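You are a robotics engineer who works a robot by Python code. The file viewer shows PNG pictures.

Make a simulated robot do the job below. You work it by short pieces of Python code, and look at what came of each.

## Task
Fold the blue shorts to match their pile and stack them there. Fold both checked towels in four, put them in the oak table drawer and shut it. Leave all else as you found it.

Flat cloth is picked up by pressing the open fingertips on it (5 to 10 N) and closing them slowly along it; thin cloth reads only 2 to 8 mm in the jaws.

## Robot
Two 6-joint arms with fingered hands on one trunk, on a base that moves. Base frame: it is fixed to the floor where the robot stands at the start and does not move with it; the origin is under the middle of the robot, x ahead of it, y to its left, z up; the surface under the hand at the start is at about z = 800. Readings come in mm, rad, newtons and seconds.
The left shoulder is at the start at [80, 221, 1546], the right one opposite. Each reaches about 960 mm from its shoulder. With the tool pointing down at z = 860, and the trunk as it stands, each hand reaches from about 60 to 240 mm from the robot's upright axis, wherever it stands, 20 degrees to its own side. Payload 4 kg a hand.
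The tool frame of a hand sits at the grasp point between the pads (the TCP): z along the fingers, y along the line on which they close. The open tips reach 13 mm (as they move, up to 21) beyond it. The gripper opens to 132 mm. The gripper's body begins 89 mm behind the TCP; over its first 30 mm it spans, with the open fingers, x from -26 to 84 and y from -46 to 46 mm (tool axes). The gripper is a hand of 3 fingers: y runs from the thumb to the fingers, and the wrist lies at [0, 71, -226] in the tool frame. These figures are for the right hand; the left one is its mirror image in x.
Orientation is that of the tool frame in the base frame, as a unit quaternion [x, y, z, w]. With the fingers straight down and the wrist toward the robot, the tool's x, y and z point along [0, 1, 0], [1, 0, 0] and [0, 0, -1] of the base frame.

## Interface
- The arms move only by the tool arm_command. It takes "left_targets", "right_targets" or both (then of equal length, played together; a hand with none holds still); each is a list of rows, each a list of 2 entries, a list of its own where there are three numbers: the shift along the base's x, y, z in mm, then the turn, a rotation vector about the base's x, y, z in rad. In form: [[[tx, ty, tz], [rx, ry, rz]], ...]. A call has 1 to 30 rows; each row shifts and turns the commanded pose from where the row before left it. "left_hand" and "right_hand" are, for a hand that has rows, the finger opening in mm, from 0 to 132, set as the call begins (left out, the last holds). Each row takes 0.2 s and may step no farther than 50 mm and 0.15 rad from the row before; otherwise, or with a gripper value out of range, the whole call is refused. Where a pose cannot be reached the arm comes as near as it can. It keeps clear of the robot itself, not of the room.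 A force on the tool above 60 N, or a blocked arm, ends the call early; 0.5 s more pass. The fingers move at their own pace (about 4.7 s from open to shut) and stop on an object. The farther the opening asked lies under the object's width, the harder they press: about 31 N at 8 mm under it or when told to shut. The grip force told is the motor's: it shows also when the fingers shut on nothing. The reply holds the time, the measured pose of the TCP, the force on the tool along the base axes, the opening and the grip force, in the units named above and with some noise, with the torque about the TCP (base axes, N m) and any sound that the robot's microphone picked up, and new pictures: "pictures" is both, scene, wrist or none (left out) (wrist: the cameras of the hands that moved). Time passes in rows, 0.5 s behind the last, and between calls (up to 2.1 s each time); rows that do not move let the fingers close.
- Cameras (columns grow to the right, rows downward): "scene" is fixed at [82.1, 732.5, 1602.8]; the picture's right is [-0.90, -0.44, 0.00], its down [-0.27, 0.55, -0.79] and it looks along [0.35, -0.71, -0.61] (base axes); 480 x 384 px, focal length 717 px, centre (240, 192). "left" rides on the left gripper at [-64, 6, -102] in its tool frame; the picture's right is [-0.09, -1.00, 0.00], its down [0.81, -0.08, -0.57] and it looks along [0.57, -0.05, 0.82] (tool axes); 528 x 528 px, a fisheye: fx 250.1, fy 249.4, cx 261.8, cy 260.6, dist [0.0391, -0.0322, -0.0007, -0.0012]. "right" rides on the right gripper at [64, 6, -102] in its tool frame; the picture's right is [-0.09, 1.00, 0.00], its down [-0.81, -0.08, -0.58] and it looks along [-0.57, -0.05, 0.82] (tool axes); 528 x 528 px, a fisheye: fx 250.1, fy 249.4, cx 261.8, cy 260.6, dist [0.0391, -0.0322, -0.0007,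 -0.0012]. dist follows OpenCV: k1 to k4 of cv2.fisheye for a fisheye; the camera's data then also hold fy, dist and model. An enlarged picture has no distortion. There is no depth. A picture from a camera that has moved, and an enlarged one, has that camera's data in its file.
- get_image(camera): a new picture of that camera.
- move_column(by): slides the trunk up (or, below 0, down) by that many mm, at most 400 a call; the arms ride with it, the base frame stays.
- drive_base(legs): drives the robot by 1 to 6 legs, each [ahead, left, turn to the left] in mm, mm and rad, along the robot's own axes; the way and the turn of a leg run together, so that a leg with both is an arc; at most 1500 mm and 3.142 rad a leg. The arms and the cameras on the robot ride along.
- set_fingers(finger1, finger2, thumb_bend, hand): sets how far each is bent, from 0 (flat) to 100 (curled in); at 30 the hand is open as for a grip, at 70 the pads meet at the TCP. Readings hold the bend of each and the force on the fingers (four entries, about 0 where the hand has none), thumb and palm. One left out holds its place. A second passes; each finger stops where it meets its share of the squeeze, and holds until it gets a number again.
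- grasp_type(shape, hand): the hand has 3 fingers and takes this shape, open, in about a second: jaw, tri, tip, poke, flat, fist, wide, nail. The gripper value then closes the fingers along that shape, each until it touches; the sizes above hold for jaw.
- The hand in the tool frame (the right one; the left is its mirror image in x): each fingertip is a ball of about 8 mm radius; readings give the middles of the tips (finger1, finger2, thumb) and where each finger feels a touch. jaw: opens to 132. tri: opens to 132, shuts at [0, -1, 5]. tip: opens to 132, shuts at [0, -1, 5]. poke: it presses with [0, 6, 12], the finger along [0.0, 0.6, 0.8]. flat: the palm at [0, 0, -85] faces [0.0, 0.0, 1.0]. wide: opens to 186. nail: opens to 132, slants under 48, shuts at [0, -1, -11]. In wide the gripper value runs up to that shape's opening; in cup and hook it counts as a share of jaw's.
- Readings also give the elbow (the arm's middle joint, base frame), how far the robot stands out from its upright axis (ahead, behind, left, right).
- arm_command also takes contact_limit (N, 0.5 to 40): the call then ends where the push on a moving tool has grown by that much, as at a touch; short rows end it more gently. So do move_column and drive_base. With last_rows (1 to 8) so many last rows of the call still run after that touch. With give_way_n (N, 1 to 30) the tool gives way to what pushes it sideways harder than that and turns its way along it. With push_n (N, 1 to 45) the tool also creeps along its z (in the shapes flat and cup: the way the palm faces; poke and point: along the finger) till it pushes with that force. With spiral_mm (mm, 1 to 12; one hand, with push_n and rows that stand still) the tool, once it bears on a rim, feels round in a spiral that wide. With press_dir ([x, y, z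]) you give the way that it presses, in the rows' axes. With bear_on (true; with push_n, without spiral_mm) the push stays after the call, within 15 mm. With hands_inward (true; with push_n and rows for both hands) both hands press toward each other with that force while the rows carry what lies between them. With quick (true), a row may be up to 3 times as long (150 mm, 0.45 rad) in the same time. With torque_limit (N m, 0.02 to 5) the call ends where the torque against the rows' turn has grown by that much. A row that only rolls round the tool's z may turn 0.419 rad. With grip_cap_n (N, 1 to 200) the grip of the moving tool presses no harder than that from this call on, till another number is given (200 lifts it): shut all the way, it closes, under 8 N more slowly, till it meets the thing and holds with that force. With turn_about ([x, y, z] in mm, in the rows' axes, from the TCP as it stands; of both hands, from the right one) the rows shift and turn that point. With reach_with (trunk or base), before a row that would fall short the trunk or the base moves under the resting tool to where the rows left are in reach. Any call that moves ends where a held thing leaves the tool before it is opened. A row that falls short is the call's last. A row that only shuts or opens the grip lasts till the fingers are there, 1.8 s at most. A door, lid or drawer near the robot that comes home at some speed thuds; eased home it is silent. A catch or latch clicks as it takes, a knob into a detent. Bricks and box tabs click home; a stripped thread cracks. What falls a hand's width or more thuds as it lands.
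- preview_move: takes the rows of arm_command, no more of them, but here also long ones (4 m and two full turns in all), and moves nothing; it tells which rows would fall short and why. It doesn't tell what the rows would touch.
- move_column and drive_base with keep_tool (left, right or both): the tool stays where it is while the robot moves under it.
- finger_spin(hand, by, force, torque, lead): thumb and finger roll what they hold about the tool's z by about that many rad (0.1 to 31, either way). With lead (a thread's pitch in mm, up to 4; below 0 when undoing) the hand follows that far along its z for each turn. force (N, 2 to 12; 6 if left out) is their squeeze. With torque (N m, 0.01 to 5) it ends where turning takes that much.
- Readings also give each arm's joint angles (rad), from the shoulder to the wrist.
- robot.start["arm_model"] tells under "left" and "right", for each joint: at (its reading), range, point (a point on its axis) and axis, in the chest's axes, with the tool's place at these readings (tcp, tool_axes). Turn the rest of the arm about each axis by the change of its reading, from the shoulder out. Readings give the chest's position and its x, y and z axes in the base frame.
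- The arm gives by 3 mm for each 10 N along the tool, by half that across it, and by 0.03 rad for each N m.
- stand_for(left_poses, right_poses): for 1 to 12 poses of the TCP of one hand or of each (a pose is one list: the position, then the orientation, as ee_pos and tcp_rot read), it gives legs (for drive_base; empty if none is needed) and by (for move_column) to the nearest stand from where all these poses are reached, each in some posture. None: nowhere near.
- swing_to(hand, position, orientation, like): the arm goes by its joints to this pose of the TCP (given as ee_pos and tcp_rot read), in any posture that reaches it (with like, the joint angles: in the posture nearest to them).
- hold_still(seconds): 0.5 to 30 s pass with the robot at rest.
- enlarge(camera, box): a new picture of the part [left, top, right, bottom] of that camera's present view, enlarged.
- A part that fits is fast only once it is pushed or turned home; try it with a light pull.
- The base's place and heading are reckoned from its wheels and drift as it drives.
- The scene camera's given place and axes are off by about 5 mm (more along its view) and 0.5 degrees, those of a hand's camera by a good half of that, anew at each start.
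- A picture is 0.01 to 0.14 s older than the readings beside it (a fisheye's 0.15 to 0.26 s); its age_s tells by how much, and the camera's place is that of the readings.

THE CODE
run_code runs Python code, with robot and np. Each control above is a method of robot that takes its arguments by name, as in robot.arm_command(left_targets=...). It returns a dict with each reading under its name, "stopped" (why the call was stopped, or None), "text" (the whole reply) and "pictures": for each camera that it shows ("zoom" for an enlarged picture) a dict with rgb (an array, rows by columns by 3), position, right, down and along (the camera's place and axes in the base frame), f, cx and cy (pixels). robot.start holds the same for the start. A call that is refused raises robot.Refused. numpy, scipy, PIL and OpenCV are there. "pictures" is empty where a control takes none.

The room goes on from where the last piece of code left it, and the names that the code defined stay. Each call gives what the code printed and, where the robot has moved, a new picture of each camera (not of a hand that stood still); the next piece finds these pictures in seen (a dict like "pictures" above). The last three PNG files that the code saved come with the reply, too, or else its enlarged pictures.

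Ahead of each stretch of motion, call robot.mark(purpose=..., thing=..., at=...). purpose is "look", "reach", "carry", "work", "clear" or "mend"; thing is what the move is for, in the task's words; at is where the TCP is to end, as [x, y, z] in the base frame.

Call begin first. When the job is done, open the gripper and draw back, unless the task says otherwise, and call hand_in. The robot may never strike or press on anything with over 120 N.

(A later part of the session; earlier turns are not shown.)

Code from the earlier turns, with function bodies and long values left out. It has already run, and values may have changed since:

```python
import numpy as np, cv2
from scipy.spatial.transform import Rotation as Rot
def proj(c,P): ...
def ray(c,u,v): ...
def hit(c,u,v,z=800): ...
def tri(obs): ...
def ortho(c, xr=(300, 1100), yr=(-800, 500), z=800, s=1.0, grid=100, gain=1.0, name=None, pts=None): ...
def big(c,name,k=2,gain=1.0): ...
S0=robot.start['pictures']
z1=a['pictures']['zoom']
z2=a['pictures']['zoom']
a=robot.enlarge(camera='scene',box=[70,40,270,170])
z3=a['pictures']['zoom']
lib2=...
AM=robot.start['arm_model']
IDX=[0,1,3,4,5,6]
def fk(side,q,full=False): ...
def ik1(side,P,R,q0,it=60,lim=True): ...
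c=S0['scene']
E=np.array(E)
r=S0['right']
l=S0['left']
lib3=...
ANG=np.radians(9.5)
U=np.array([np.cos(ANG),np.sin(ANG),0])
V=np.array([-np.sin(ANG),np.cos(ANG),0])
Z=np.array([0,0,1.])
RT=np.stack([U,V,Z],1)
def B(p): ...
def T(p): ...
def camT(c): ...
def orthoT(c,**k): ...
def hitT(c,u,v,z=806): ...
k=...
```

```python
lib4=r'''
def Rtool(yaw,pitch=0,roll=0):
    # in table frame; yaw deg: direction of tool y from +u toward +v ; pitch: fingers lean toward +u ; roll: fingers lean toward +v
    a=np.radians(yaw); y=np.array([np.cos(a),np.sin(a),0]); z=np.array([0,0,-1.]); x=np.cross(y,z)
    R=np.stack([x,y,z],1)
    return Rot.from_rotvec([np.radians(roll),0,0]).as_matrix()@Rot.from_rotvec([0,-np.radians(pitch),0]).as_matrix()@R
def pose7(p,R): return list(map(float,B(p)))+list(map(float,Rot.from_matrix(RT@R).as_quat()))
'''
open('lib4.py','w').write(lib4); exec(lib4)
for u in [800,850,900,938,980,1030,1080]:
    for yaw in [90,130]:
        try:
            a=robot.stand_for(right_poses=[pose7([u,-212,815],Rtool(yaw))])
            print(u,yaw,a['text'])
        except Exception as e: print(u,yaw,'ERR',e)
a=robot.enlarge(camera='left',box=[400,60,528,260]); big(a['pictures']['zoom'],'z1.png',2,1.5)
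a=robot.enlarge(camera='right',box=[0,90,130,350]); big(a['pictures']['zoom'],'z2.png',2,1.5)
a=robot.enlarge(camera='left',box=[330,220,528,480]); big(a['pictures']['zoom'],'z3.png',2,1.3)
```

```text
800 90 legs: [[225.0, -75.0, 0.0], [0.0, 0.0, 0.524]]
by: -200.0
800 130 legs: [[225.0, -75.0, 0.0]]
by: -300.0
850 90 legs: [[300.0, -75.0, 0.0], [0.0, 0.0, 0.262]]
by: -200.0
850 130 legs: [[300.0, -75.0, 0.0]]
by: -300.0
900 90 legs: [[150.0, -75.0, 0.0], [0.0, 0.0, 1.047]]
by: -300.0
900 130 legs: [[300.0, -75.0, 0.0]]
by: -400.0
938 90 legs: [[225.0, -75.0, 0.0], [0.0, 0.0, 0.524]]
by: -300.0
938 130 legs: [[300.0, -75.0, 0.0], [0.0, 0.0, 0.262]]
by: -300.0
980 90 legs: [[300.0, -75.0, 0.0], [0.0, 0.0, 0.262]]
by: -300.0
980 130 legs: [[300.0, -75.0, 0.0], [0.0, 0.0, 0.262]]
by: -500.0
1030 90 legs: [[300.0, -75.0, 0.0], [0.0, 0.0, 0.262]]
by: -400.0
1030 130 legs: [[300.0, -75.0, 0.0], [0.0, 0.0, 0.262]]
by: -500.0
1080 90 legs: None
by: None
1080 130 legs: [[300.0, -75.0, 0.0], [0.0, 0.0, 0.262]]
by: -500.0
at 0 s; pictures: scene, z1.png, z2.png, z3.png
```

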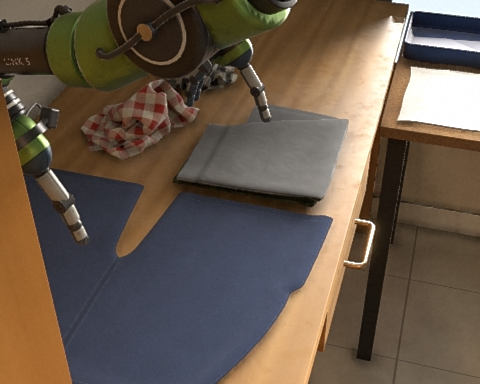

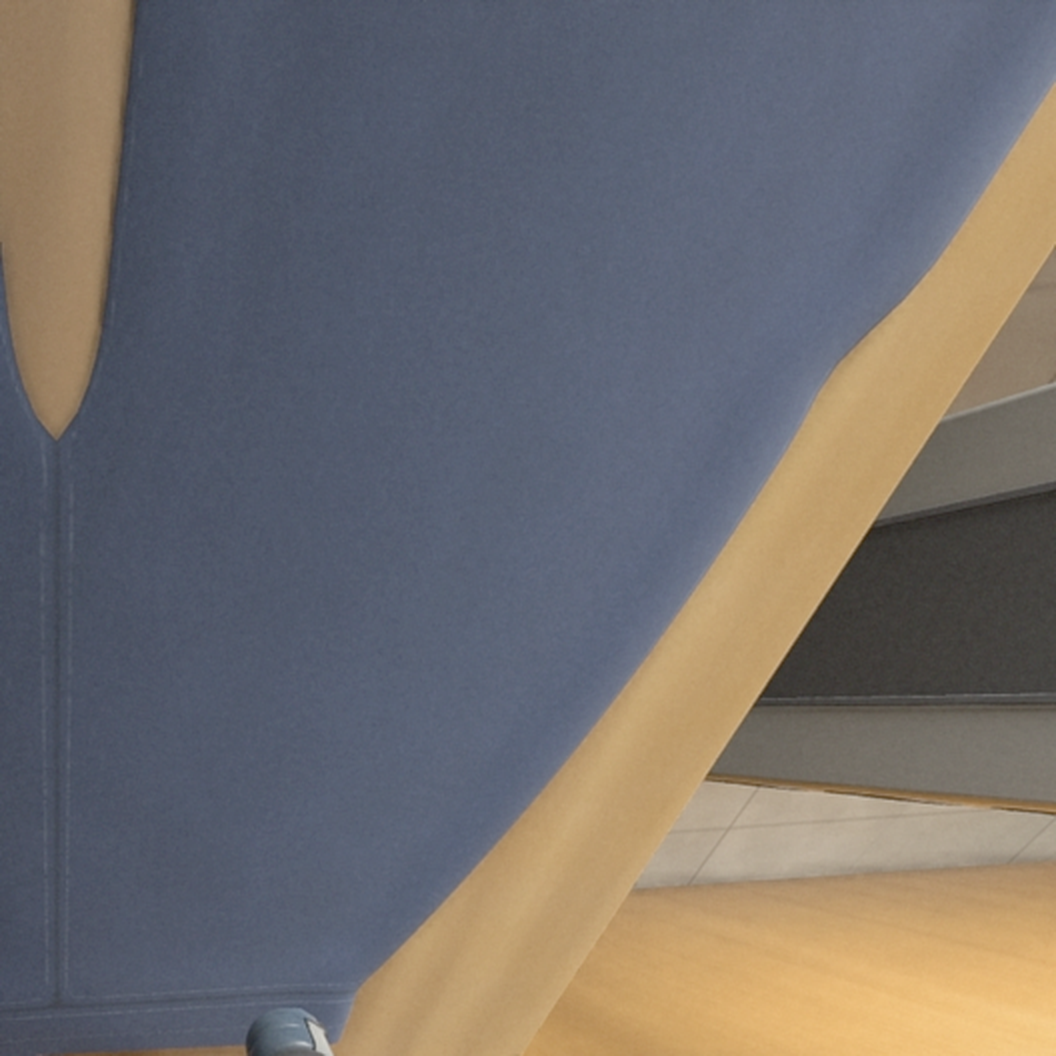

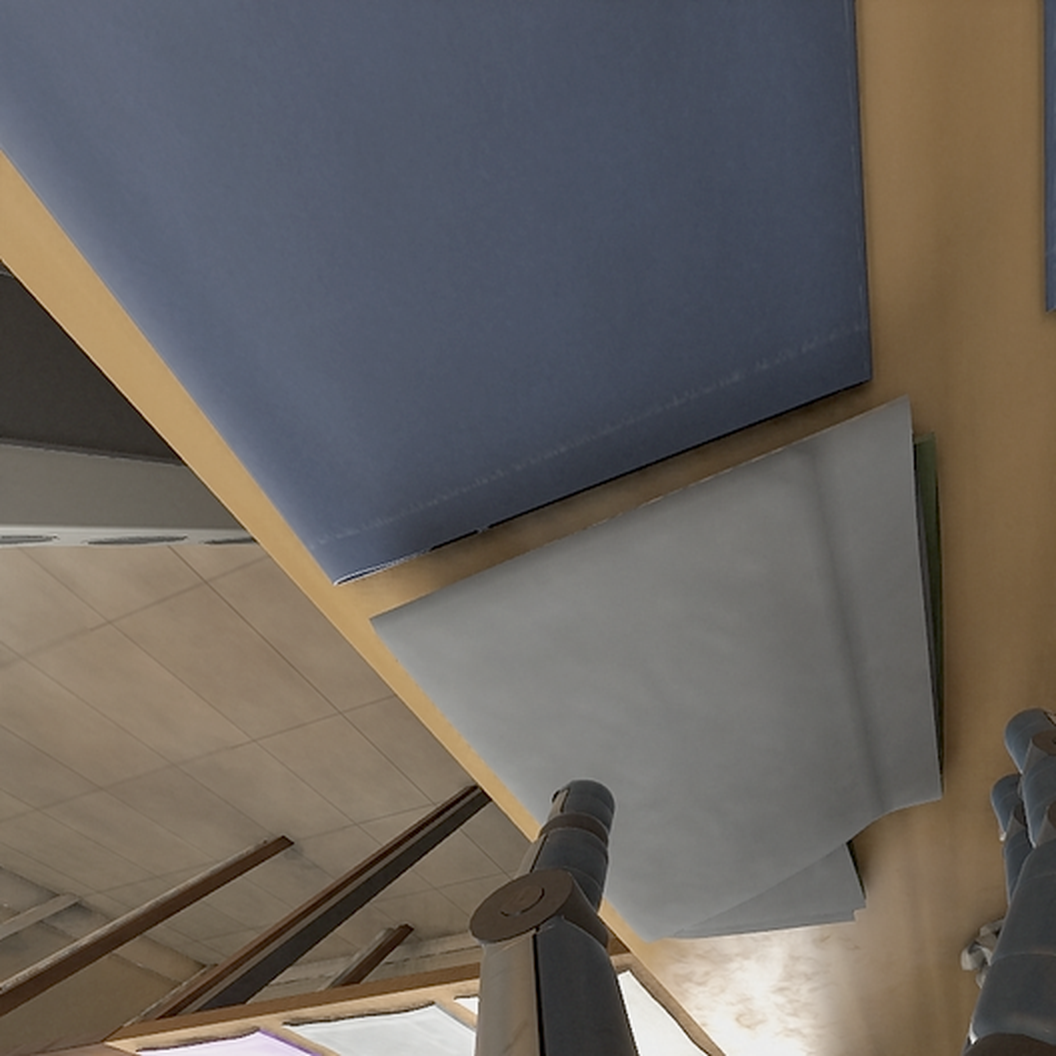

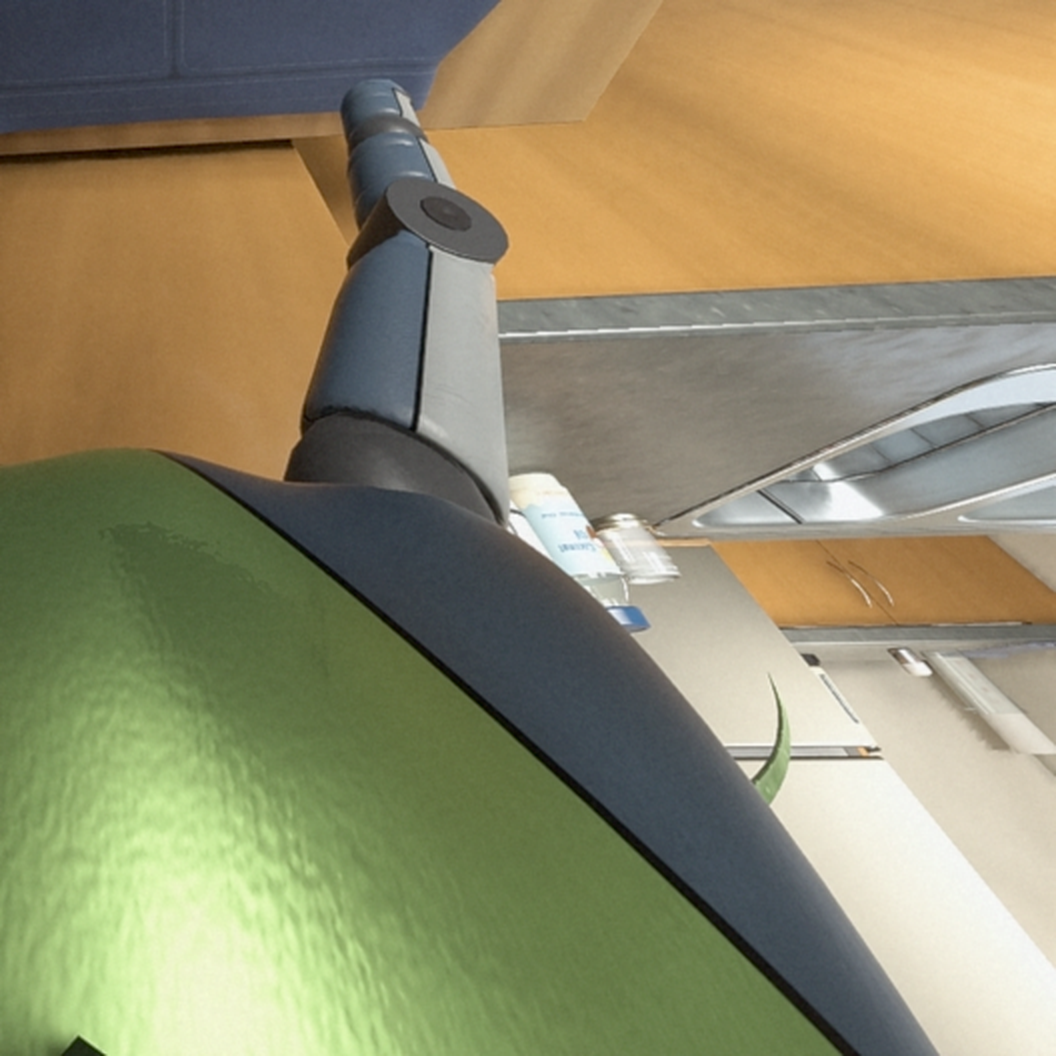

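```python
zl=robot.enlarge(camera='left',box=[400,60,528,260])['pictures']['zoom']
zr=robot.enlarge(camera='right',box=[0,90,130,350])['pictures']['zoom']
zl3=robot.enlarge(camera='left',box=[330,220,528,480])['pictures']['zoom']
def az(c,u,v):
    d=ray(c,u/2,v/2); p=np.array(c['position']); 
    return [np.round(p+d*(x-p[0])/d[0]) for x in (100,0,-100,-200)]
for n,c,pts in [('L',zl,[(1050,381),(940,420),(1050,490),(880,525),(1050,705),(770,703),(1050,805),(712,777)]),('R',zr,[(5,447),(180,463),(5,527),(235,528),(5,546),(250,545)])]:
    for p in pts: print(n,p,az(c,*p))
# counter top / cabinet
print('table left front corner',hitT(zl3,584/2,120/2,804))
print('cabinet corner at table height',hitT(zl3,291/2,140/2,804))
for p in [(500,300),(1050,275),(500,338),(1050,322)]:
    d=T(ray(zl3,p[0]/2,p[1]/2)); o=T(zl3['position']); print(p,[np.round(o+d*(vv-o[1])/d[1]) for vv in (265,280,300)])
# tall cabinet's vertical edge seen by the scene camera and by the left camera
c=S0['scene']
for p in [(0,150),(130,700),(143,767)]:
    d=T(ray(c,p[0]/2,p[1]/2)); o=T(c['position']); print('scene edge',[np.round(o+d*(vv-o[1])/d[1]) for vv in (265,280,300)])
a=robot.enlarge(camera='left',box=[150,0,400,120]); zt=a['pictures']['zoom']; big(zt,'z1.png',2,1.5)
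a=robot.enlarge(camera='right',box=[340,0,528,200]); zt2=a['pictures']['zoom']; big(zt2,'z2.png',2,1.5)
a=robot.enlarge(camera='left',box=[0,0,200,200]); zt3=a['pictures']['zoom']; orthoT(zt3,xr=(500,1050),yr=(-500,350),z=807,s=1.0,name=f'z3.png',gain=1.4,grid=50)
```

```text
L (1050, 381) [array([100., -62., 666.]), array([  0., -98., 589.]), array([-100., -134.,  512.]), array([-200., -169.,  435.])]
L (940, 420) [array([100., -60., 629.]), array([  0., -95., 546.]), array([-100., -130.,  462.]), array([-200., -166.,  379.])]
L (1050, 490) [array([100., -12., 703.]), array([  0., -39., 633.]), array([-100.,  -66.,  562.]), array([-200.,  -93.,  492.])]
L (880, 525) [array([100., -13., 640.]), array([  0., -40., 559.]), array([-100.,  -67.,  477.]), array([-200.,  -94.,  396.])]
L (1050, 705) [array([100.,  83., 775.]), array([  0.,  73., 718.]), array([-100.,   63.,  660.]), array([-200.,   53.,  603.])]
L (770, 703) [array([100.,  81., 658.]), array([  0.,  71., 579.]), array([-100.,   61.,  501.]), array([-200.,   50.,  422.])]
L (1050, 805) [array([100., 126., 808.]), array([  0., 124., 756.]), array([-100.,  122.,  705.]), array([-200.,  120.,  653.])]
L (712, 777) [array([100., 128., 659.]), array([  0., 126., 581.]), array([-100.,  124.,  502.]), array([-200.,  123.,  424.])]
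R (5, 447) [array([ 100., -100.,  705.]), array([  0., -81., 640.]), array([-100.,  -61.,  576.]), array([-200.,  -42.,  511.])]
R (180, 463) [array([100., -97., 621.]), array([  0., -77., 540.]), array([-100.,  -57.,  459.]), array([-200.,  -37.,  377.])]
R (5, 527) [array([ 100., -142.,  737.]), array([   0., -131.,  678.]), array([-100., -120.,  620.]), array([-200., -109.,  561.])]
R (235, 528) [array([ 100., -139.,  618.]), array([   0., -127.,  536.]), array([-100., -116.,  454.]), array([-200., -104.,  373.])]
R (5, 546) [array([ 100., -152.,  744.]), array([   0., -143.,  687.]), array([-100., -134.,  630.]), array([-200., -124.,  573.])]
R (250, 545) [array([ 100., -151.,  617.]), array([   0., -142.,  535.]), array([-100., -133.,  453.]), array([-200., -124.,  370.])]
table left front corner [307.02666423 257.44960307 804.        ]
cabinet corner at table height [543.43978717 260.68438168 804.        ]
(500, 300) [array([474., 265., 953.]), array([461., 280., 944.]), array([445., 300., 932.])]
(1050, 275) [array([185., 265., 952.]), array([155., 280., 943.]), array([114., 300., 931.])]
(500, 338) [array([488., 265., 974.]), array([477., 280., 966.]), array([461., 300., 956.])]
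(1050, 322) [array([225., 265., 977.]), array([197., 280., 970.]), array([160., 300., 960.])]
scene edge [array([ 541.,  265., 1322.]), array([ 529.,  280., 1331.]), array([ 514.,  300., 1344.])]
scene edge [array([538., 265., 981.]), array([ 527.,  280., 1002.]), array([ 512.,  300., 1030.])]
scene edge [array([539., 265., 922.]), array([528., 280., 945.]), array([513., 300., 976.])]
at 0 s; pictures: z1.png, z2.png, z3.png
```

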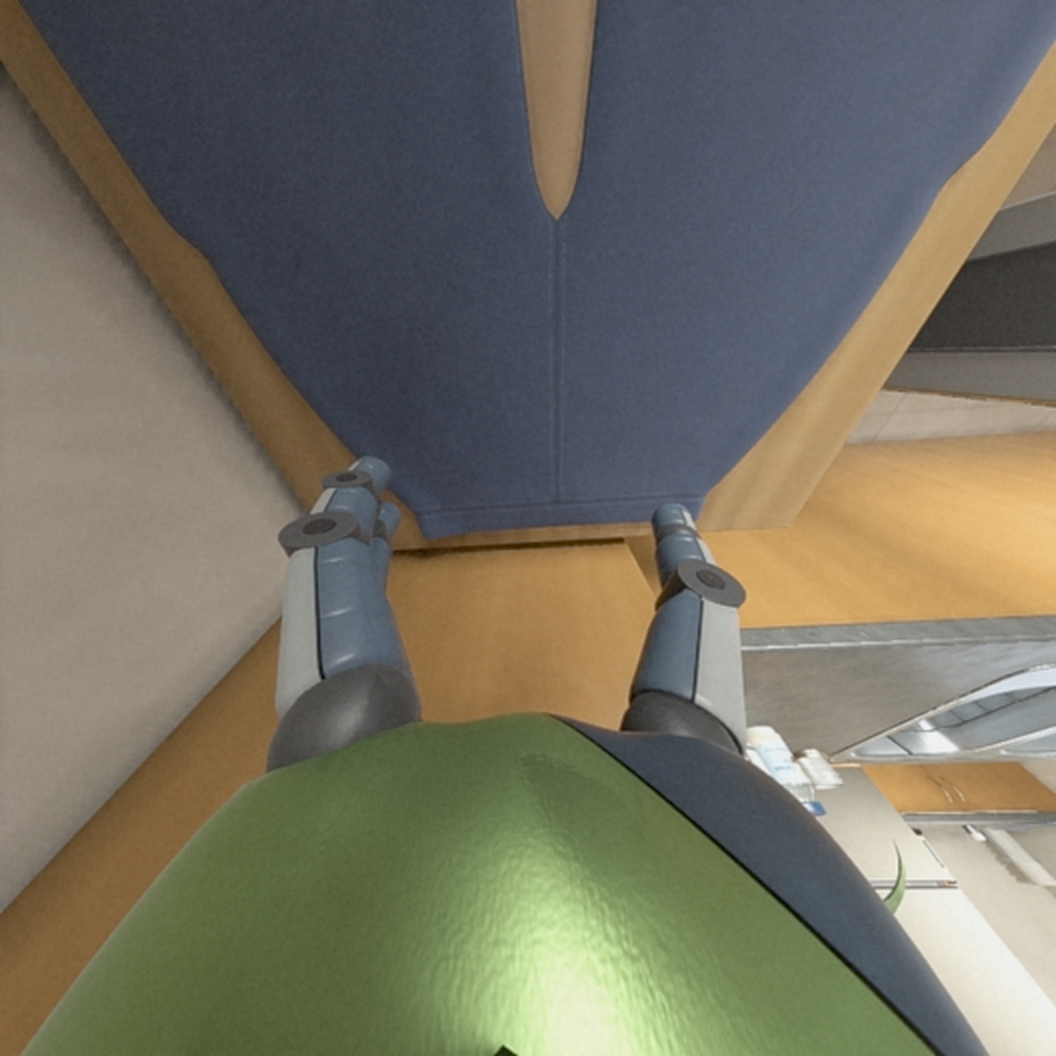

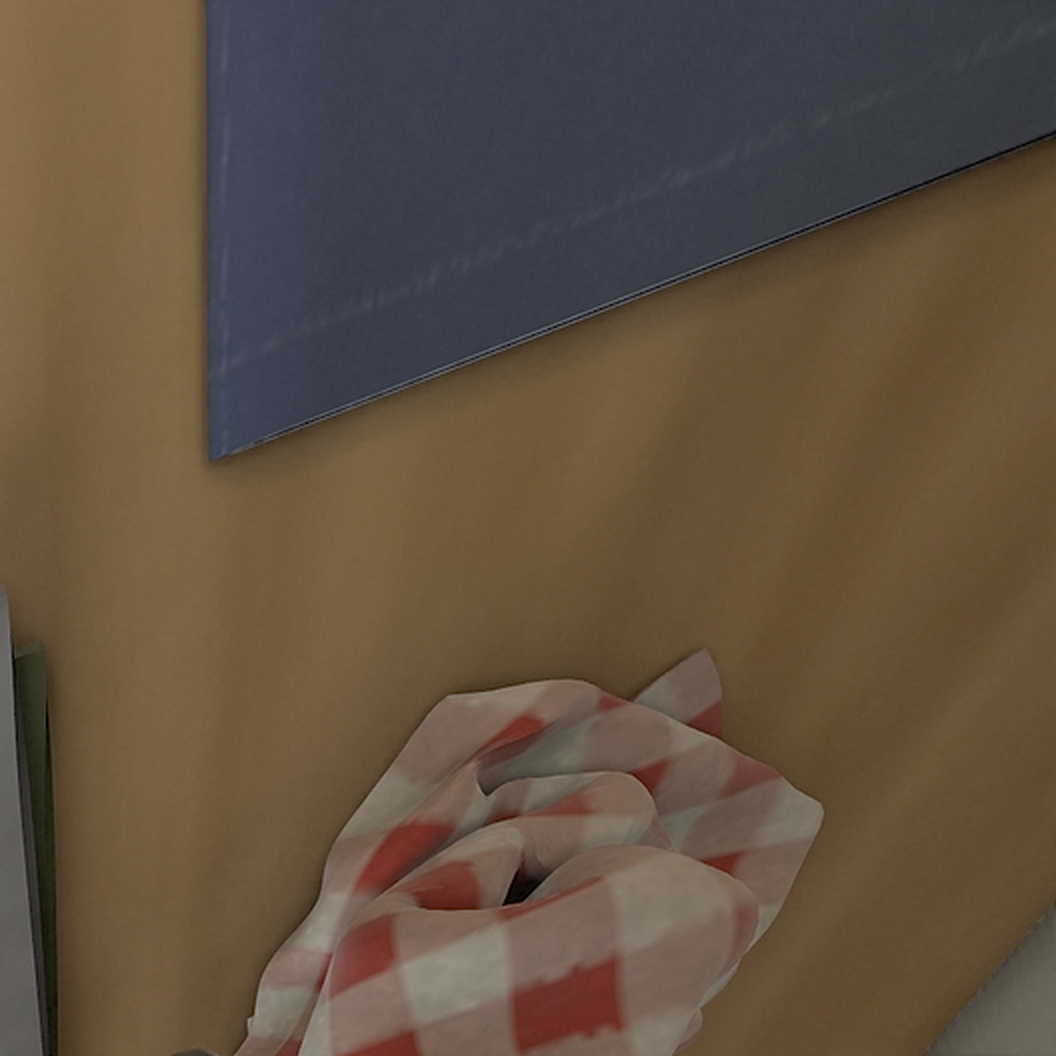

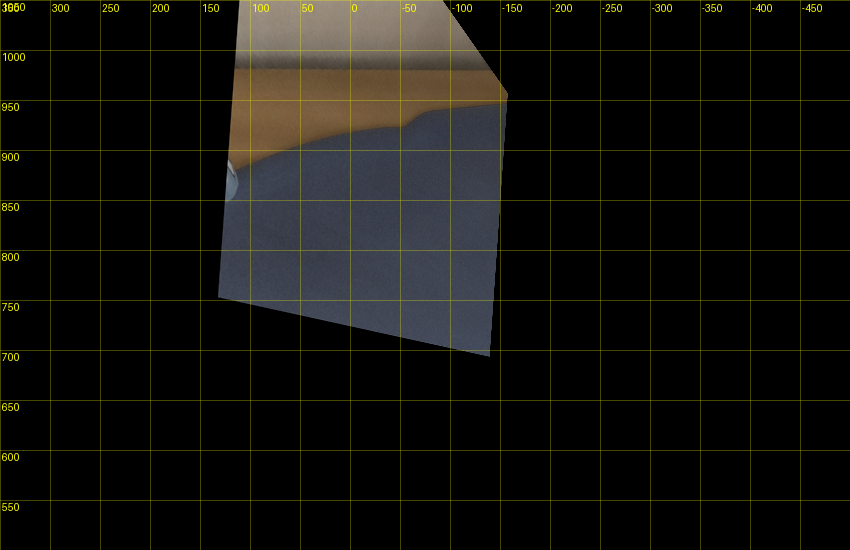

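```python
lib5=r'''
def chestT(st):
    u,v,h,z=st; a=np.radians(h); R=np.array([[np.cos(a),-np.sin(a),0],[np.sin(a),np.cos(a),0],[0,0,1]])
    return np.array([u,v,z])+R@np.array([5,-1.5,0]), R@np.array([[1.0,0,-0.0038],[0,1,0.0002],[0.0038,-0.0002,1]]).T
def seed(side,R):
    y=R[:,1]; a=np.arctan2(y[1],y[0]); return a
def ikT(side,st,p,R,q0):
    c,Rc=chestT(st); q,e,er=ik1(side,Rc.T@(np.asarray(p,float)-c),Rc.T@R,q0)
    _,_,pts,_=fk(side,q,True); pts=pts@Rc.T+c
    return q,e,er,pts[3],pts[5]
def interp(keys,step=40,astep=0.14):
    out=[]
    for (p0,R0),(p1,R1) in zip(keys[:-1],keys[1:]):
        p0=np.array(p0,float);p1=np.array(p1,float); rv=Rot.from_matrix(R1@R0.T).as_rotvec()
        n=max(1,int(np.ceil(max(np.linalg.norm(p1-p0)/step,np.linalg.norm(rv)/astep))))
        for i in range(1,n+1): out.append((p0+(p1-p0)*i/n,Rot.from_rotvec(rv*i/n).as_matrix()@R0))
    return out
def check(side,st,path,q0,verbose=False):
    q=np.array(q0,float); worst=0; rg=np.array(AM[side]['range']); mm=9; els=[]; jump=0
    for i,(p,R) in enumerate(path):
        q1,e,er,el,wr=ikT(side,st,p,R,q)
        if i: jump=max(jump,np.abs(q1-q).max())
        q=q1; m=np.minimum(q-rg[:,0],rg[:,1]-q)[IDX].min(); mm=min(mm,m); worst=max(worst,e+200*er); els.append(el)
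        if verbose: print(np.round(p),np.round(q[IDX],2),round(e,1),round(er,3),'el',np.round(el),'wr',np.round(wr))
    els=np.array(els)
    return dict(err=round(worst,1),margin=round(mm,2),jump=round(jump,2),elz=round(els[:,2].min()),elv=(round(els[:,1].min()),round(els[:,1].max())),q=q)
'''
open('lib5.py','w').write(lib5); exec(lib5)
qL0=np.array(robot.start['left_joint angles']); qR0=np.array(robot.start['right_joint angles'])
def seedq(side,yaw):
    # walk from the start posture by yaw
    q=(qL0 if side=='left' else qR0).copy(); st=(0,0,0,1546); p=np.array([500,221 if side=='left' else -221,1000.])
    for a in np.linspace(0,yaw,15): q=ikT(side,st,p,Rtool(a),q)[0]
    return q
sR=seedq('right',100); sL=seedq('left',-100); print(sR,sL)
def foldpath(ug,v,uc,yaw0,yaw1,pitch1,n=12,hf=0.8):
    r=ug-uc; out=[]
    for t in np.linspace(0,1,n+1):
        th=np.pi*t
        out.append((np.array([uc+r*np.cos(th),v,818+hf*r*np.sin(th)]),Rtool(yaw0+(yaw1-yaw0)*t,pitch1*t)))
    return out
for ru in [120,160,200]:
  for z in [1300,1350,1400]:
    st=(ru,-90,0,z)
    for pit in [0,40]:
        a=check('right',st,foldpath(930,-210,642,110,90,pit),sR); b=check('left',st,foldpath(822,192,642,-100,-90,pit),sL)
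        a.pop('q');b.pop('q');print(st,pit,'R',a,'\n                         L',b)
```

```text
[-0.17145046  0.09674789  0.          1.72721775 -0.71372108 -1.76199249
 -1.73783599] [-0.16534095  0.0960059   0.          1.72856607 -0.71312775 -1.758401
 -1.74284682]
(120, -90, 0, 1300) 0 R {'err': np.float64(533.3), 'margin': np.float64(0.0), 'jump': np.float64(4.51), 'elz': 930, 'elv': (-268, -204)} 
                         L {'err': np.float64(71.7), 'margin': np.float64(0.0), 'jump': np.float64(0.18), 'elz': 923, 'elv': (126, 131)}
(120, -90, 0, 1300) 40 R {'err': np.float64(617.3), 'margin': np.float64(0.0), 'jump': np.float64(4.47), 'elz': 923, 'elv': (-316, -212)} 
                         L {'err': np.float64(8.4), 'margin': np.float64(0.0), 'jump': np.float64(0.21), 'elz': 924, 'elv': (126, 145)}
(120, -90, 0, 1350) 0 R {'err': np.float64(551.9), 'margin': np.float64(0.0), 'jump': np.float64(4.45), 'elz': 976, 'elv': (-289, -218)} 
                         L {'err': np.float64(24.5), 'margin': np.float64(0.0), 'jump': np.float64(0.19), 'elz': 973, 'elv': (126, 132)}
(120, -90, 0, 1350) 40 R {'err': np.float64(652.2), 'margin': np.float64(0.0), 'jump': np.float64(4.42), 'elz': 973, 'elv': (-364, -224)} 
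                         L {'err': np.float64(0.2), 'margin': np.float64(0.1), 'jump': np.float64(0.24), 'elz': 973, 'elv': (126, 145)}
(120, -90, 0, 1400) 0 R {'err': np.float64(556.3), 'margin': np.float64(0.0), 'jump': np.float64(4.4), 'elz': 1023, 'elv': (-311, -223)} 
                         L {'err': np.float64(0.2), 'margin': np.float64(0.05), 'jump': np.float64(0.25), 'elz': 1023, 'elv': (126, 132)}
(120, -90, 0, 1400) 40 R {'err': np.float64(689.0), 'margin': np.float64(0.0), 'jump': np.float64(4.38), 'elz': 1024, 'elv': (-367, -228)} 
                         L {'err': np.float64(0.3), 'margin': np.float64(0.22), 'jump': np.float64(0.34), 'elz': 1023, 'elv': (126, 144)}
(160, -90, 0, 1300) 0 R {'err': np.float64(558.6), 'margin': np.float64(0.0), 'jump': np.float64(4.44), 'elz': 929, 'elv': (-263, -200)} 
                         L {'err': np.float64(81.3), 'margin': np.float64(0.0), 'jump': np.float64(0.17), 'elz': 923, 'elv': (126, 133)}
(160, -90, 0, 1300) 40 R {'err': np.float64(635.3), 'margin': np.float64(0.0), 'jump': np.float64(4.44), 'elz': 924, 'elv': (-284, -208)} 
                         L {'err': np.float64(62.7), 'margin': np.float64(0.0), 'jump': np.float64(0.23), 'elz': 923, 'elv': (127, 157)}
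(160, -90, 0, 1350) 0 R {'err': np.float64(312.0), 'margin': np.float64(0.0), 'jump': np.float64(0.64), 'elz': 974, 'elv': (-424, -224)} 
                         L {'err': np.float64(34.0), 'margin': np.float64(0.0), 'jump': np.float64(0.18), 'elz': 974, 'elv': (127, 134)}
(160, -90, 0, 1350) 40 R {'err': np.float64(691.2), 'margin': np.float64(0.0), 'jump': np.float64(4.42), 'elz': 974, 'elv': (-291, -226)} 
                         L {'err': np.float64(0.1), 'margin': np.float64(0.02), 'jump': np.float64(0.21), 'elz': 974, 'elv': (127, 156)}
(160, -90, 0, 1400) 0 R {'err': np.float64(580.8), 'margin': np.float64(0.0), 'jump': np.float64(4.4), 'elz': 1023, 'elv': (-316, -225)} 
                         L {'err': np.float64(0.1), 'margin': np.float64(0.03), 'jump': np.float64(0.19), 'elz': 1023, 'elv': (127, 134)}
(160, -90, 0, 1400) 40 R {'err': np.float64(708.7), 'margin': np.float64(0.0), 'jump': np.float64(4.31), 'elz': 1023, 'elv': (-352, -222)} 
                         L {'err': np.float64(0.1), 'margin': np.float64(0.15), 'jump': np.float64(0.23), 'elz': 1023, 'elv': (127, 155)}
(200, -90, 0, 1300) 0 R {'err': np.float64(447.0), 'margin': np.float64(0.0), 'jump': np.float64(1.37), 'elz': 923, 'elv': (-437, -201)} 
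                         L {'err': np.float64(92.1), 'margin': np.float64(0.0), 'jump': np.float64(0.16), 'elz': 924, 'elv': (126, 136)}
(200, -90, 0, 1300) 40 R {'err': np.float64(403.5), 'margin': np.float64(0.0), 'jump': np.float64(0.99), 'elz': 924, 'elv': (-456, -225)} 
                         L {'err': np.float64(116.1), 'margin': np.float64(0.0), 'jump': np.float64(0.26), 'elz': 924, 'elv': (127, 192)}
(200, -90, 0, 1350) 0 R {'err': np.float64(390.4), 'margin': np.float64(0.0), 'jump': np.float64(0.92), 'elz': 973, 'elv': (-453, -228)} 
                         L {'err': np.float64(40.6), 'margin': np.float64(0.0), 'jump': np.float64(0.16), 'elz': 973, 'elv': (127, 137)}
(200, -90, 0, 1350) 40 R {'err': np.float64(389.0), 'margin': np.float64(0.0), 'jump': np.float64(0.81), 'elz': 975, 'elv': (-460, -228)} 
                         L {'err': np.float64(26.2), 'margin': np.float64(0.0), 'jump': np.float64(0.24), 'elz': 973, 'elv': (127, 189)}
(200, -90, 0, 1400) 0 R {'err': np.float64(616.6), 'margin': np.float64(0.0), 'jump': np.float64(4.35), 'elz': 1023, 'elv': (-315, -225)} 
                         L {'err': np.float64(0.0), 'margin': np.float64(0.02), 'jump': np.float64(0.17), 'elz': 1023, 'elv': (127, 137)}
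(200, -90, 0, 1400) 40 R {'err': np.float64(799.1), 'margin': np.float64(0.0), 'jump': np.float64(4.35), 'elz': 1024, 'elv': (-292, -224)} 
                         L {'err': np.float64(0.2), 'margin': np.float64(0.09), 'jump': np.float64(0.24), 'elz': 1024, 'elv': (127, 187)}
at 0 s; pictures: none, as the robot has not moved
```

```python
lib6=r'''
_G={}
def _geo(side):
    if side in _G: return _G[side]
    m=AM[side]; q=np.array(m['at']); P,R,pts,axs=fk(side,q,True)
    S,E,W=pts[1],pts[3],pts[5]
    g=dict(S=S,L1=np.linalg.norm(E-S),L2=np.linalg.norm(W-E),wt=R.T@(W-P),q=q,az=np.arctan2(W[1]-S[1],W[0]-S[0]),s1=np.sign(axs[0][2]),
      e1=np.arctan2((E-S)[2],np.hypot(*(E-S)[:2])),e2=np.arctan2((W-E)[2],np.hypot(*(W-E)[:2])),a7=R.T@axs[6])
    _G[side]=g; return g
def ika(side,P,R,branch=-1):
    g=_geo(side); W=P+R@g['wt']; d=W-g['S']; q=g['q'].copy()
    q[0]=g['q'][0]+g['s1']*(np.arctan2(d[1],d[0])-g['az'])
    D=np.linalg.norm(d); L1,L2=g['L1'],g['L2']; Dc=np.clip(D,abs(L1-L2)+1,L1+L2-0.01)
    el=np.arctan2(d[2],np.hypot(d[0],d[1]))
    a=np.arccos((L1**2+Dc**2-L2**2)/(2*L1*Dc)); b=np.arccos((L2**2+Dc**2-L1**2)/(2*L2*Dc))
    e1=el-a; e2=el+b
    q[1]=g['q'][1]+(e1-g['e1']); q[3]=g['q'][3]+(e2-e1)-(g['e2']-g['e1'])
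    q[4]=0;q[5]=0;q[6]=0
    _,R0,pts,axs=fk(side,q,True); a5,a6,a7=axs[4],axs[5],axs[6]
    t=R@g['a7']; s=np.sign(a5@a7)
    q[5]=branch*np.arccos(np.clip(s*(a5@t),-1,1))
    _,_,_,ax=fk(side,q,True); c=ax[6]
    cp=c-a5*(a5@c); tp=t-a5*(a5@t); q[4]=np.arctan2(a5@np.cross(cp,tp),cp@tp)
    _,R1,_,ax=fk(side,q,True); q[6]=Rot.from_matrix(R@R1.T).as_rotvec()@ax[6]
    return q,D
def ikT(side,st,p,R,branch=-1):
    c,Rc=chestT(st); q,D=ika(side,Rc.T@(np.asarray(p,float)-c),Rc.T@R,branch)
    P,Rr,pts,_=fk(side,q,True); pts=pts@Rc.T+c
    return q,D,pts[3],pts[5],np.linalg.norm(Rc@P+c-p)
def check(side,st,path,verbose=False,branch=-1):
    rg=np.array(AM[side]['range']); Q=[];Ds=[];els=[]
    for p,R in path:
        q,D,el,wr,e=ikT(side,st,p,R,branch); Q.append(q);Ds.append(D);els.append(el)
        if verbose: print(np.round(p),np.round(q[IDX],2),'D',round(D),'e',round(e,1),'el',np.round(el),'wr',np.round(wr))
    Q=np.array(Q); els=np.array(els); M=np.minimum(Q-rg[:,0],rg[:,1]-Q)[:,IDX]; M[:,2]=rg[3,1]-Q[:,3]
    i,j=np.unravel_index(M.argmin(),M.shape)
    return 'D %d..%d margin %.2f (j%d@%d) jump %.2f elz %d elu %d..%d elv %d..%d'%(min(Ds),max(Ds),M.min(),j+1,i,np.abs(np.diff(Q,axis=0)).max() if len(Q)>1 else 0,els[:,2].min(),els[:,0].min(),els[:,0].max(),els[:,1].min(),els[:,1].max())
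'''
open('lib6.py','w').write(lib6); exec(lib6)
for s in ['left','right']:
    P,R=fk(s,robot.start[s+'_joint angles']); print(np.round(ika(s,P,R)[0],3),robot.start[s+'_joint angles'])
for ru in [160,200,240]:
  for z in [1300,1350,1400]:
    st=(ru,-90,0,z)
    for pit in [0,40]:
        print(st,pit,'R',check('right',st,foldpath(930,-210,642,110,90,pit)),'| L',check('left',st,foldpath(822,192,642,-100,-90,pit)))
```

```text
[-0.031  0.892  0.     0.436  0.023 -2.023  0.037] [-0.031, 0.892, 0.0, 0.436, 0.023, -2.023, 0.037]
[ 0.07   0.674  0.     0.656 -0.049 -2.025 -0.075] [0.07, 0.674, 0.0, 0.656, -0.049, -2.025, -0.075]
(160, -90, 0, 1300) 0 R D 268..733 margin -0.64 (j5@10) jump 0.52 elz 923 elu 170..580 elv -413..-222 | L D 306..625 margin -0.18 (j5@7) jump 0.17 elz 923 elu 134..469 elv 126..133
(160, -90, 0, 1300) 40 R D 229..733 margin -0.59 (j5@11) jump 0.58 elz 925 elu 217..580 elv -478..-225 | L D 246..625 margin -0.10 (j3@9) jump 0.23 elz 923 elu -22..468 elv 126..157
(160, -90, 0, 1350) 0 R D 296..752 margin -0.55 (j5@10) jump 0.65 elz 973 elu 164..581 elv -423..-224 | L D 339..647 margin -0.08 (j5@7) jump 0.18 elz 974 elu 122..465 elv 126..133
(160, -90, 0, 1350) 40 R D 260..752 margin -0.48 (j5@11) jump 0.52 elz 973 elu 196..572 elv -481..-228 | L D 285..647 margin 0.02 (j3@9) jump 0.21 elz 974 elu -15..465 elv 126..156
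(160, -90, 0, 1400) 0 R D 323..774 margin -0.45 (j5@9) jump 0.50 elz 1024 elu 162..572 elv -425..-226 | L D 373..672 margin 0.03 (j5@7) jump 0.19 elz 1023 elu 118..470 elv 126..134
(160, -90, 0, 1400) 40 R D 293..774 margin -0.37 (j5@11) jump 0.71 elz 1023 elu 183..571 elv -484..-225 | L D 328..672 margin 0.15 (j3@9) jump 0.23 elz 1023 elu -3..470 elv 126..155
(200, -90, 0, 1300) 0 R D 248..697 margin -0.73 (j5@10) jump 0.66 elz 924 elu 221..575 elv -443..-221 | L D 275..589 margin -0.20 (j5@7) jump 0.16 elz 924 elu 130..476 elv 126..136
(200, -90, 0, 1300) 40 R D 218..697 margin -0.75 (j5@11) jump 0.75 elz 923 elu 263..575 elv -458..-229 | L D 222..589 margin -0.17 (j3@9) jump 0.25 elz 924 elu -10..472 elv 126..191
(200, -90, 0, 1350) 0 R D 271..717 margin -0.63 (j5@10) jump 0.52 elz 973 elu 216..592 elv -453..-228 | L D 309..612 margin -0.09 (j5@7) jump 0.16 elz 973 elu 120..466 elv 126..136
(200, -90, 0, 1350) 40 R D 245..717 margin -0.63 (j5@10) jump 0.61 elz 975 elu 251..592 elv -467..-228 | L D 265..612 margin -0.04 (j3@9) jump 0.24 elz 973 elu -1..466 elv 127..189
(200, -90, 0, 1400) 0 R D 301..740 margin -0.52 (j5@9) jump 0.44 elz 1023 elu 213..597 elv -455..-226 | L D 345..639 margin 0.02 (j5@7) jump 0.17 elz 1023 elu 118..466 elv 127..136
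(200, -90, 0, 1400) 40 R D 275..740 margin -0.52 (j5@10) jump 0.56 elz 1023 elu 231..597 elv -479..-226 | L D 307..639 margin 0.09 (j3@8) jump 0.24 elz 1024 elu 8..466 elv 127..185
(240, -90, 0, 1300) 0 R D 226..662 margin -0.84 (j5@10) jump 0.90 elz 923 elu 287..575 elv -466..-221 | L D 247..553 margin -0.22 (j5@7) jump 0.17 elz 923 elu 124..482 elv 126..140
(240, -90, 0, 1300) 40 R D 204..662 margin -0.89 (j5@10) jump 1.09 elz 923 elu 318..575 elv -429..-230 | L D 203..553 margin -0.22 (j3@9) jump 1.16 elz 923 elu 22..476 elv 127..446
(240, -90, 0, 1350) 0 R D 251..683 margin -0.72 (j5@10) jump 0.69 elz 974 elu 275..577 elv -475..-238 | L D 281..578 margin -0.10 (j5@7) jump 0.16 elz 973 elu 118..469 elv 127..141
(240, -90, 0, 1350) 40 R D 229..683 margin -0.79 (j5@10) jump 0.78 elz 973 elu 294..577 elv -449..-238 | L D 244..578 margin -0.10 (j3@8) jump 1.14 elz 973 elu 25..467 elv 127..435
(240, -90, 0, 1400) 0 R D 282..706 margin -0.60 (j5@9) jump 0.54 elz 1023 elu 265..591 elv -476..-233 | L D 319..606 margin 0.02 (j5@6) jump 0.16 elz 1023 elu 120..465 elv 127..141
(240, -90, 0, 1400) 40 R D 262..706 margin -0.66 (j5@10) jump 0.68 elz 1024 elu 276..591 elv -464..-233 | L D 287..606 margin 0.03 (j3@8) jump 1.12 elz 1023 elu 32..465 elv 127..420
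at 0 s; pictures: none, as the robot has not moved
```

```python
for rv in [-50,-80]:
  for ru,z in [(170,1290),(200,1330),(230,1380),(260,1420)]:
    st=(ru,rv,0,z)
    print(st,'far R',check('right',st,foldpath(928,-210,642,110,100,30)[:6]),'| L',check('left',st,foldpath(822,192,642,-100,-90,30)[:6]))
print()
for rv in [-50,-80]:
  for ru,z in [(230,1580),(200,1550),(170,1500),(170,1580),(60,1400),(0,1380),(-40,1330),(0,1450)]:
    st=(ru,rv,0,z)
    for pit in [20,45]:
      print(st,pit,'near R',check('right',st,foldpath(928,-210,642,110,100,pit)[5:]),'| L',check('left',st,foldpath(822,192,642,-100,-90,pit)[5:]))
```

```text
(170, -50, 0, 1290) far R D 421..711 margin -0.14 (j5@5) jump 0.38 elz 979 elu 452..571 elv -211..-205 | L D 403..614 margin -0.05 (j5@5) jump 0.19 elz 938 elu 384..471 elv 150..152
(200, -50, 0, 1330) far R D 398..699 margin -0.12 (j5@5) jump 0.33 elz 992 elu 437..571 elv -216..-212 | L D 388..604 margin 0.01 (j5@5) jump 0.18 elz 963 elu 364..469 elv 152..158
(230, -50, 0, 1380) far R D 384..695 margin -0.06 (j5@5) jump 0.34 elz 1020 elu 413..575 elv -232..-214 | L D 385..605 margin 0.10 (j5@5) jump 0.18 elz 1004 elu 337..467 elv 154..165
(260, -50, 0, 1420) far R D 373..690 margin -0.01 (j5@5) jump 0.34 elz 1048 elu 394..580 elv -248..-217 | L D 385..604 margin 0.19 (j5@5) jump 0.18 elz 1043 elu 319..468 elv 156..172
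(170, -80, 0, 1290) far R D 431..717 margin -0.16 (j5@5) jump 0.45 elz 983 elu 452..579 elv -227..-220 | L D 400..612 margin -0.01 (j5@5) jump 0.19 elz 938 elu 384..470 elv 132..133
(200, -80, 0, 1330) far R D 409..705 margin -0.14 (j5@5) jump 0.36 elz 996 elu 439..576 elv -232..-226 | L D 386..603 margin 0.05 (j5@5) jump 0.18 elz 962 elu 362..468 elv 133..135
(230, -80, 0, 1380) far R D 395..701 margin -0.09 (j5@5) jump 0.37 elz 1023 elu 418..581 elv -250..-229 | L D 383..603 margin 0.16 (j5@5) jump 0.18 elz 1004 elu 334..465 elv 134..138
(260, -80, 0, 1420) far R D 385..696 margin -0.05 (j5@5) jump 0.37 elz 1050 elu 402..587 elv -269..-232 | L D 382..603 margin 0.25 (j5@5) jump 0.18 elz 1043 elu 315..466 elv 134..141

(230, -50, 0, 1580) 20 near R D 391..571 margin -0.01 (j5@5) jump 0.44 elz 1204 elu 195..349 elv -466..-258 | L D 461..557 margin 0.49 (j5@1) jump 0.18 elz 1203 elu 134..308 elv 169..263
(230, -50, 0, 1580) 45 near R D 397..637 margin -0.44 (j1@7) jump 0.53 elz 1203 elu 197..384 elv -470..-271 | L D 463..604 margin 0.21 (j1@7) jump 0.45 elz 1205 elu 128..324 elv 175..365
(200, -50, 0, 1550) 20 near R D 376..540 margin 0.02 (j5@5) jump 0.40 elz 1173 elu 170..346 elv -462..-249 | L D 447..533 margin 0.42 (j5@1) jump 0.16 elz 1173 elu 110..307 elv 165..240
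(200, -50, 0, 1550) 45 near R D 382..603 margin -0.30 (j1@7) jump 0.51 elz 1174 elu 171..351 elv -472..-260 | L D 445..575 margin 0.45 (j2@5) jump 0.31 elz 1173 elu 94..268 elv 171..335
(170, -50, 0, 1500) 20 near R D 349..497 margin 0.02 (j5@5) jump 0.37 elz 1124 elu 136..356 elv -462..-238 | L D 419..514 margin 0.32 (j5@1) jump 0.16 elz 1123 elu 82..310 elv 162..226
(170, -50, 0, 1500) 45 near R D 346..550 margin -0.22 (j5@6) jump 0.48 elz 1123 elu 137..318 elv -476..-247 | L D 412..527 margin 0.43 (j3@3) jump 0.27 elz 1123 elu 57..271 elv 166..303
(170, -50, 0, 1580) 20 near R D 414..570 margin 0.18 (j5@5) jump 0.34 elz 1203 elu 138..338 elv -437..-244 | L D 488..568 margin 0.50 (j5@1) jump 0.16 elz 1203 elu 108..308 elv 162..215
(170, -50, 0, 1580) 45 near R D 417..628 margin -0.12 (j1@7) jump 0.45 elz 1204 elu 136..301 elv -453..-253 | L D 484..606 margin 0.55 (j2@5) jump 0.27 elz 1203 elu 84..270 elv 166..271
(60, -50, 0, 1400) 20 near R D 333..558 margin -0.04 (j5@3) jump 0.31 elz 1025 elu 27..365 elv -385..-215 | L D 409..557 margin 0.16 (j5@2) jump 0.20 elz 1023 elu 47..323 elv 152..187
(60, -50, 0, 1400) 45 near R D 319..526 margin 0.13 (j3@4) jump 0.36 elz 1024 elu 29..333 elv -447..-220 | L D 387..526 margin 0.34 (j5@1) jump 0.21 elz 1024 elu -17..286 elv 154..215
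(0, -50, 0, 1380) 20 near R D 359..611 margin -0.02 (j5@3) jump 0.35 elz 1004 elu -15..353 elv -337..-211 | L D 440..605 margin 0.17 (j5@2) jump 0.24 elz 1003 elu 45..317 elv 149..174
(0, -50, 0, 1380) 45 near R D 340..577 margin 0.18 (j5@2) jump 0.34 elz 1005 elu -33..322 elv -399..-214 | L D 414..572 margin 0.35 (j5@1) jump 0.23 elz 1003 elu -31..282 elv 151..193
(-40, -50, 0, 1330) 20 near R D 358..642 margin -0.07 (j5@3) jump 0.40 elz 953 elu -25..351 elv -309..-206 | L D 444..629 margin 0.11 (j5@3) jump 0.26 elz 953 elu 52..320 elv 147..167
(-40, -50, 0, 1330) 45 near R D 334..606 margin 0.14 (j5@2) jump 0.38 elz 953 elu -70..324 elv -368..-208 | L D 407..594 margin 0.30 (j5@2) jump 0.25 elz 953 elu -35..288 elv 148..183
(0, -50, 0, 1450) 20 near R D 406..629 margin 0.12 (j5@3) jump 0.37 elz 1073 elu -10..336 elv -334..-214 | L D 486..632 margin 0.31 (j5@2) jump 0.25 elz 1073 elu 47..307 elv 150..174
(0, -50, 0, 1450) 45 near R D 389..597 margin 0.32 (j5@2) jump 0.35 elz 1073 elu -29..303 elv -384..-218 | L D 464..602 margin 0.49 (j5@1) jump 0.24 elz 1073 elu -16..269 elv 152..190
(230, -80, 0, 1580) 20 near R D 402..579 margin -0.06 (j5@5) jump 0.39 elz 1203 elu 222..354 elv -471..-281 | L D 459..555 margin 0.50 (j2@6) jump 0.16 elz 1203 elu 115..306 elv 139..182
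(230, -80, 0, 1580) 45 near R D 408..643 margin -0.34 (j1@7) jump 0.47 elz 1203 elu 222..364 elv -475..-296 | L D 460..603 margin 0.07 (j1@7) jump 0.79 elz 1205 elu 94..351 elv 142..323
(200, -80, 0, 1550) 20 near R D 387..548 margin -0.04 (j5@5) jump 0.37 elz 1173 elu 195..354 elv -469..-270 | L D 445..531 margin 0.49 (j5@1) jump 0.15 elz 1174 elu 92..305 elv 138..169
(200, -80, 0, 1550) 45 near R D 393..610 margin -0.21 (j5@5) jump 0.45 elz 1174 elu 198..331 elv -477..-283 | L D 443..573 margin 0.42 (j2@5) jump 0.30 elz 1173 elu 62..265 elv 140..257
(170, -80, 0, 1500) 20 near R D 361..505 margin -0.07 (j5@5) jump 0.35 elz 1123 elu 164..361 elv -469..-258 | L D 417..512 margin 0.38 (j5@1) jump 0.16 elz 1123 elu 69..308 elv 136..163
(170, -80, 0, 1500) 45 near R D 359..558 margin -0.22 (j5@6) jump 0.43 elz 1123 elu 164..326 elv -480..-269 | L D 409..525 margin 0.41 (j2@6) jump 0.27 elz 1123 elu 31..268 elv 138..207
(170, -80, 0, 1580) 20 near R D 424..577 margin 0.11 (j5@5) jump 0.33 elz 1204 elu 163..345 elv -447..-265 | L D 486..567 margin 0.55 (j5@1) jump 0.16 elz 1203 elu 97..306 elv 137..158
(170, -80, 0, 1580) 45 near R D 427..635 margin -0.05 (j1@7) jump 0.41 elz 1203 elu 162..310 elv -459..-276 | L D 482..605 margin 0.52 (j2@5) jump 0.28 elz 1203 elu 62..267 elv 138..191
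(60, -80, 0, 1400) 20 near R D 346..566 margin -0.08 (j5@3) jump 0.31 elz 1023 elu 53..368 elv -409..-232 | L D 407..555 margin 0.20 (j5@2) jump 0.20 elz 1023 elu 41..322 elv 133..146
(60, -80, 0, 1400) 45 near R D 332..534 margin 0.06 (j5@6) jump 0.35 elz 1023 elu 57..336 elv -458..-237 | L D 385..524 margin 0.34 (j3@4) jump 0.21 elz 1024 elu -28..285 elv 134..158
(0, -80, 0, 1380) 20 near R D 371..618 margin -0.05 (j5@3) jump 0.36 elz 1004 elu 5..354 elv -364..-226 | L D 437..604 margin 0.21 (j5@2) jump 0.23 elz 1003 elu 42..317 elv 132..141
(0, -80, 0, 1380) 45 near R D 352..584 margin 0.15 (j5@2) jump 0.34 elz 1004 elu -7..324 elv -421..-230 | L D 412..571 margin 0.38 (j5@1) jump 0.23 elz 1003 elu -37..282 elv 132..149
(-40, -80, 0, 1330) 20 near R D 370..649 margin -0.09 (j5@3) jump 0.41 elz 954 elu -8..352 elv -335..-221 | L D 442..628 margin 0.15 (j5@3) jump 0.26 elz 953 elu 49..319 elv 131..139
(-40, -80, 0, 1330) 45 near R D 347..613 margin 0.11 (j5@3) jump 0.38 elz 954 elu -45..325 elv -393..-223 | L D 405..592 margin 0.33 (j5@2) jump 0.25 elz 953 elu -40..287 elv 131..145
(0, -80, 0, 1450) 20 near R D 417..635 margin 0.08 (j5@3) jump 0.37 elz 1073 elu 9..339 elv -361..-230 | L D 484..631 margin 0.35 (j5@2) jump 0.25 elz 1073 elu 44..306 elv 132..141
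(0, -80, 0, 1450) 45 near R D 400..604 margin 0.28 (j5@2) jump 0.35 elz 1073 elu -4..306 elv -406..-235 | L D 462..600 margin 0.53 (j5@1) jump 0.24 elz 1073 elu -22..268 elv 133..147
at 0 s; pictures: none, as the robot has not moved
```

```python
c=S0['scene']
a=robot.enlarge(camera='scene',box=[330,130,420,250]); z4=a['pictures']['zoom']; big(z4,'z1.png',2,1.6)
a=robot.enlarge(camera='scene',box=[320,0,480,128]); z5=a['pictures']['zoom']; big(z5,'z2.png',2,1.0)
print('leg foot',hitT(z2,552/2,270/2,0),hitT(z2,592/2,274/2,0))
print('black leg foot',hitT(z2,557/2,683/2,0),hitT(z2,600/2,692/2,0))
print('table right end',hitT(c,815/2,10/2,804),hitT(c,700/2,2/2,804))
seenS=set()
for u in [750,850,950]:
  for v in [200,50,-400,-700]:
    for hand in ['left','right']:
        a=robot.stand_for(**{hand+'_poses':[pose7([u,v,815],Rtool(-100 if hand=='left' else 100))]})
        if a['legs']:
            L=a['legs']; p=T([L[0][0],L[0][1],0]); seenS.add((round(p[0]),round(p[1]),round(np.degrees(sum(l[2] for l in L))-9.5)))
print(sorted(seenS))
```

```text
leg foot [ 3.60534968e+02 -1.18663669e+03 -2.27373675e-13] [ 3.19631055e+02 -1.19232726e+03 -2.27373675e-13]
black leg foot [ 266.09152461 -647.95116773    0.        ] [ 2.29242841e+02 -6.48918171e+02 -2.27373675e-13]
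table right end [  303.70709195 -1235.60823658   804.        ] [  461.11048491 -1217.24015841   804.        ]
[(74, -12, 50), (74, -12, 81), (98, -321, -100), (98, -321, -69), (111, -247, -69), (136, -99, -10), (136, -99, 81), (210, -111, -10), (259, -271, 21), (271, -197, -10), (284, -123, -10), (284, -123, 6)]
at 0 s; pictures: scene, z1.png, z2.png
```

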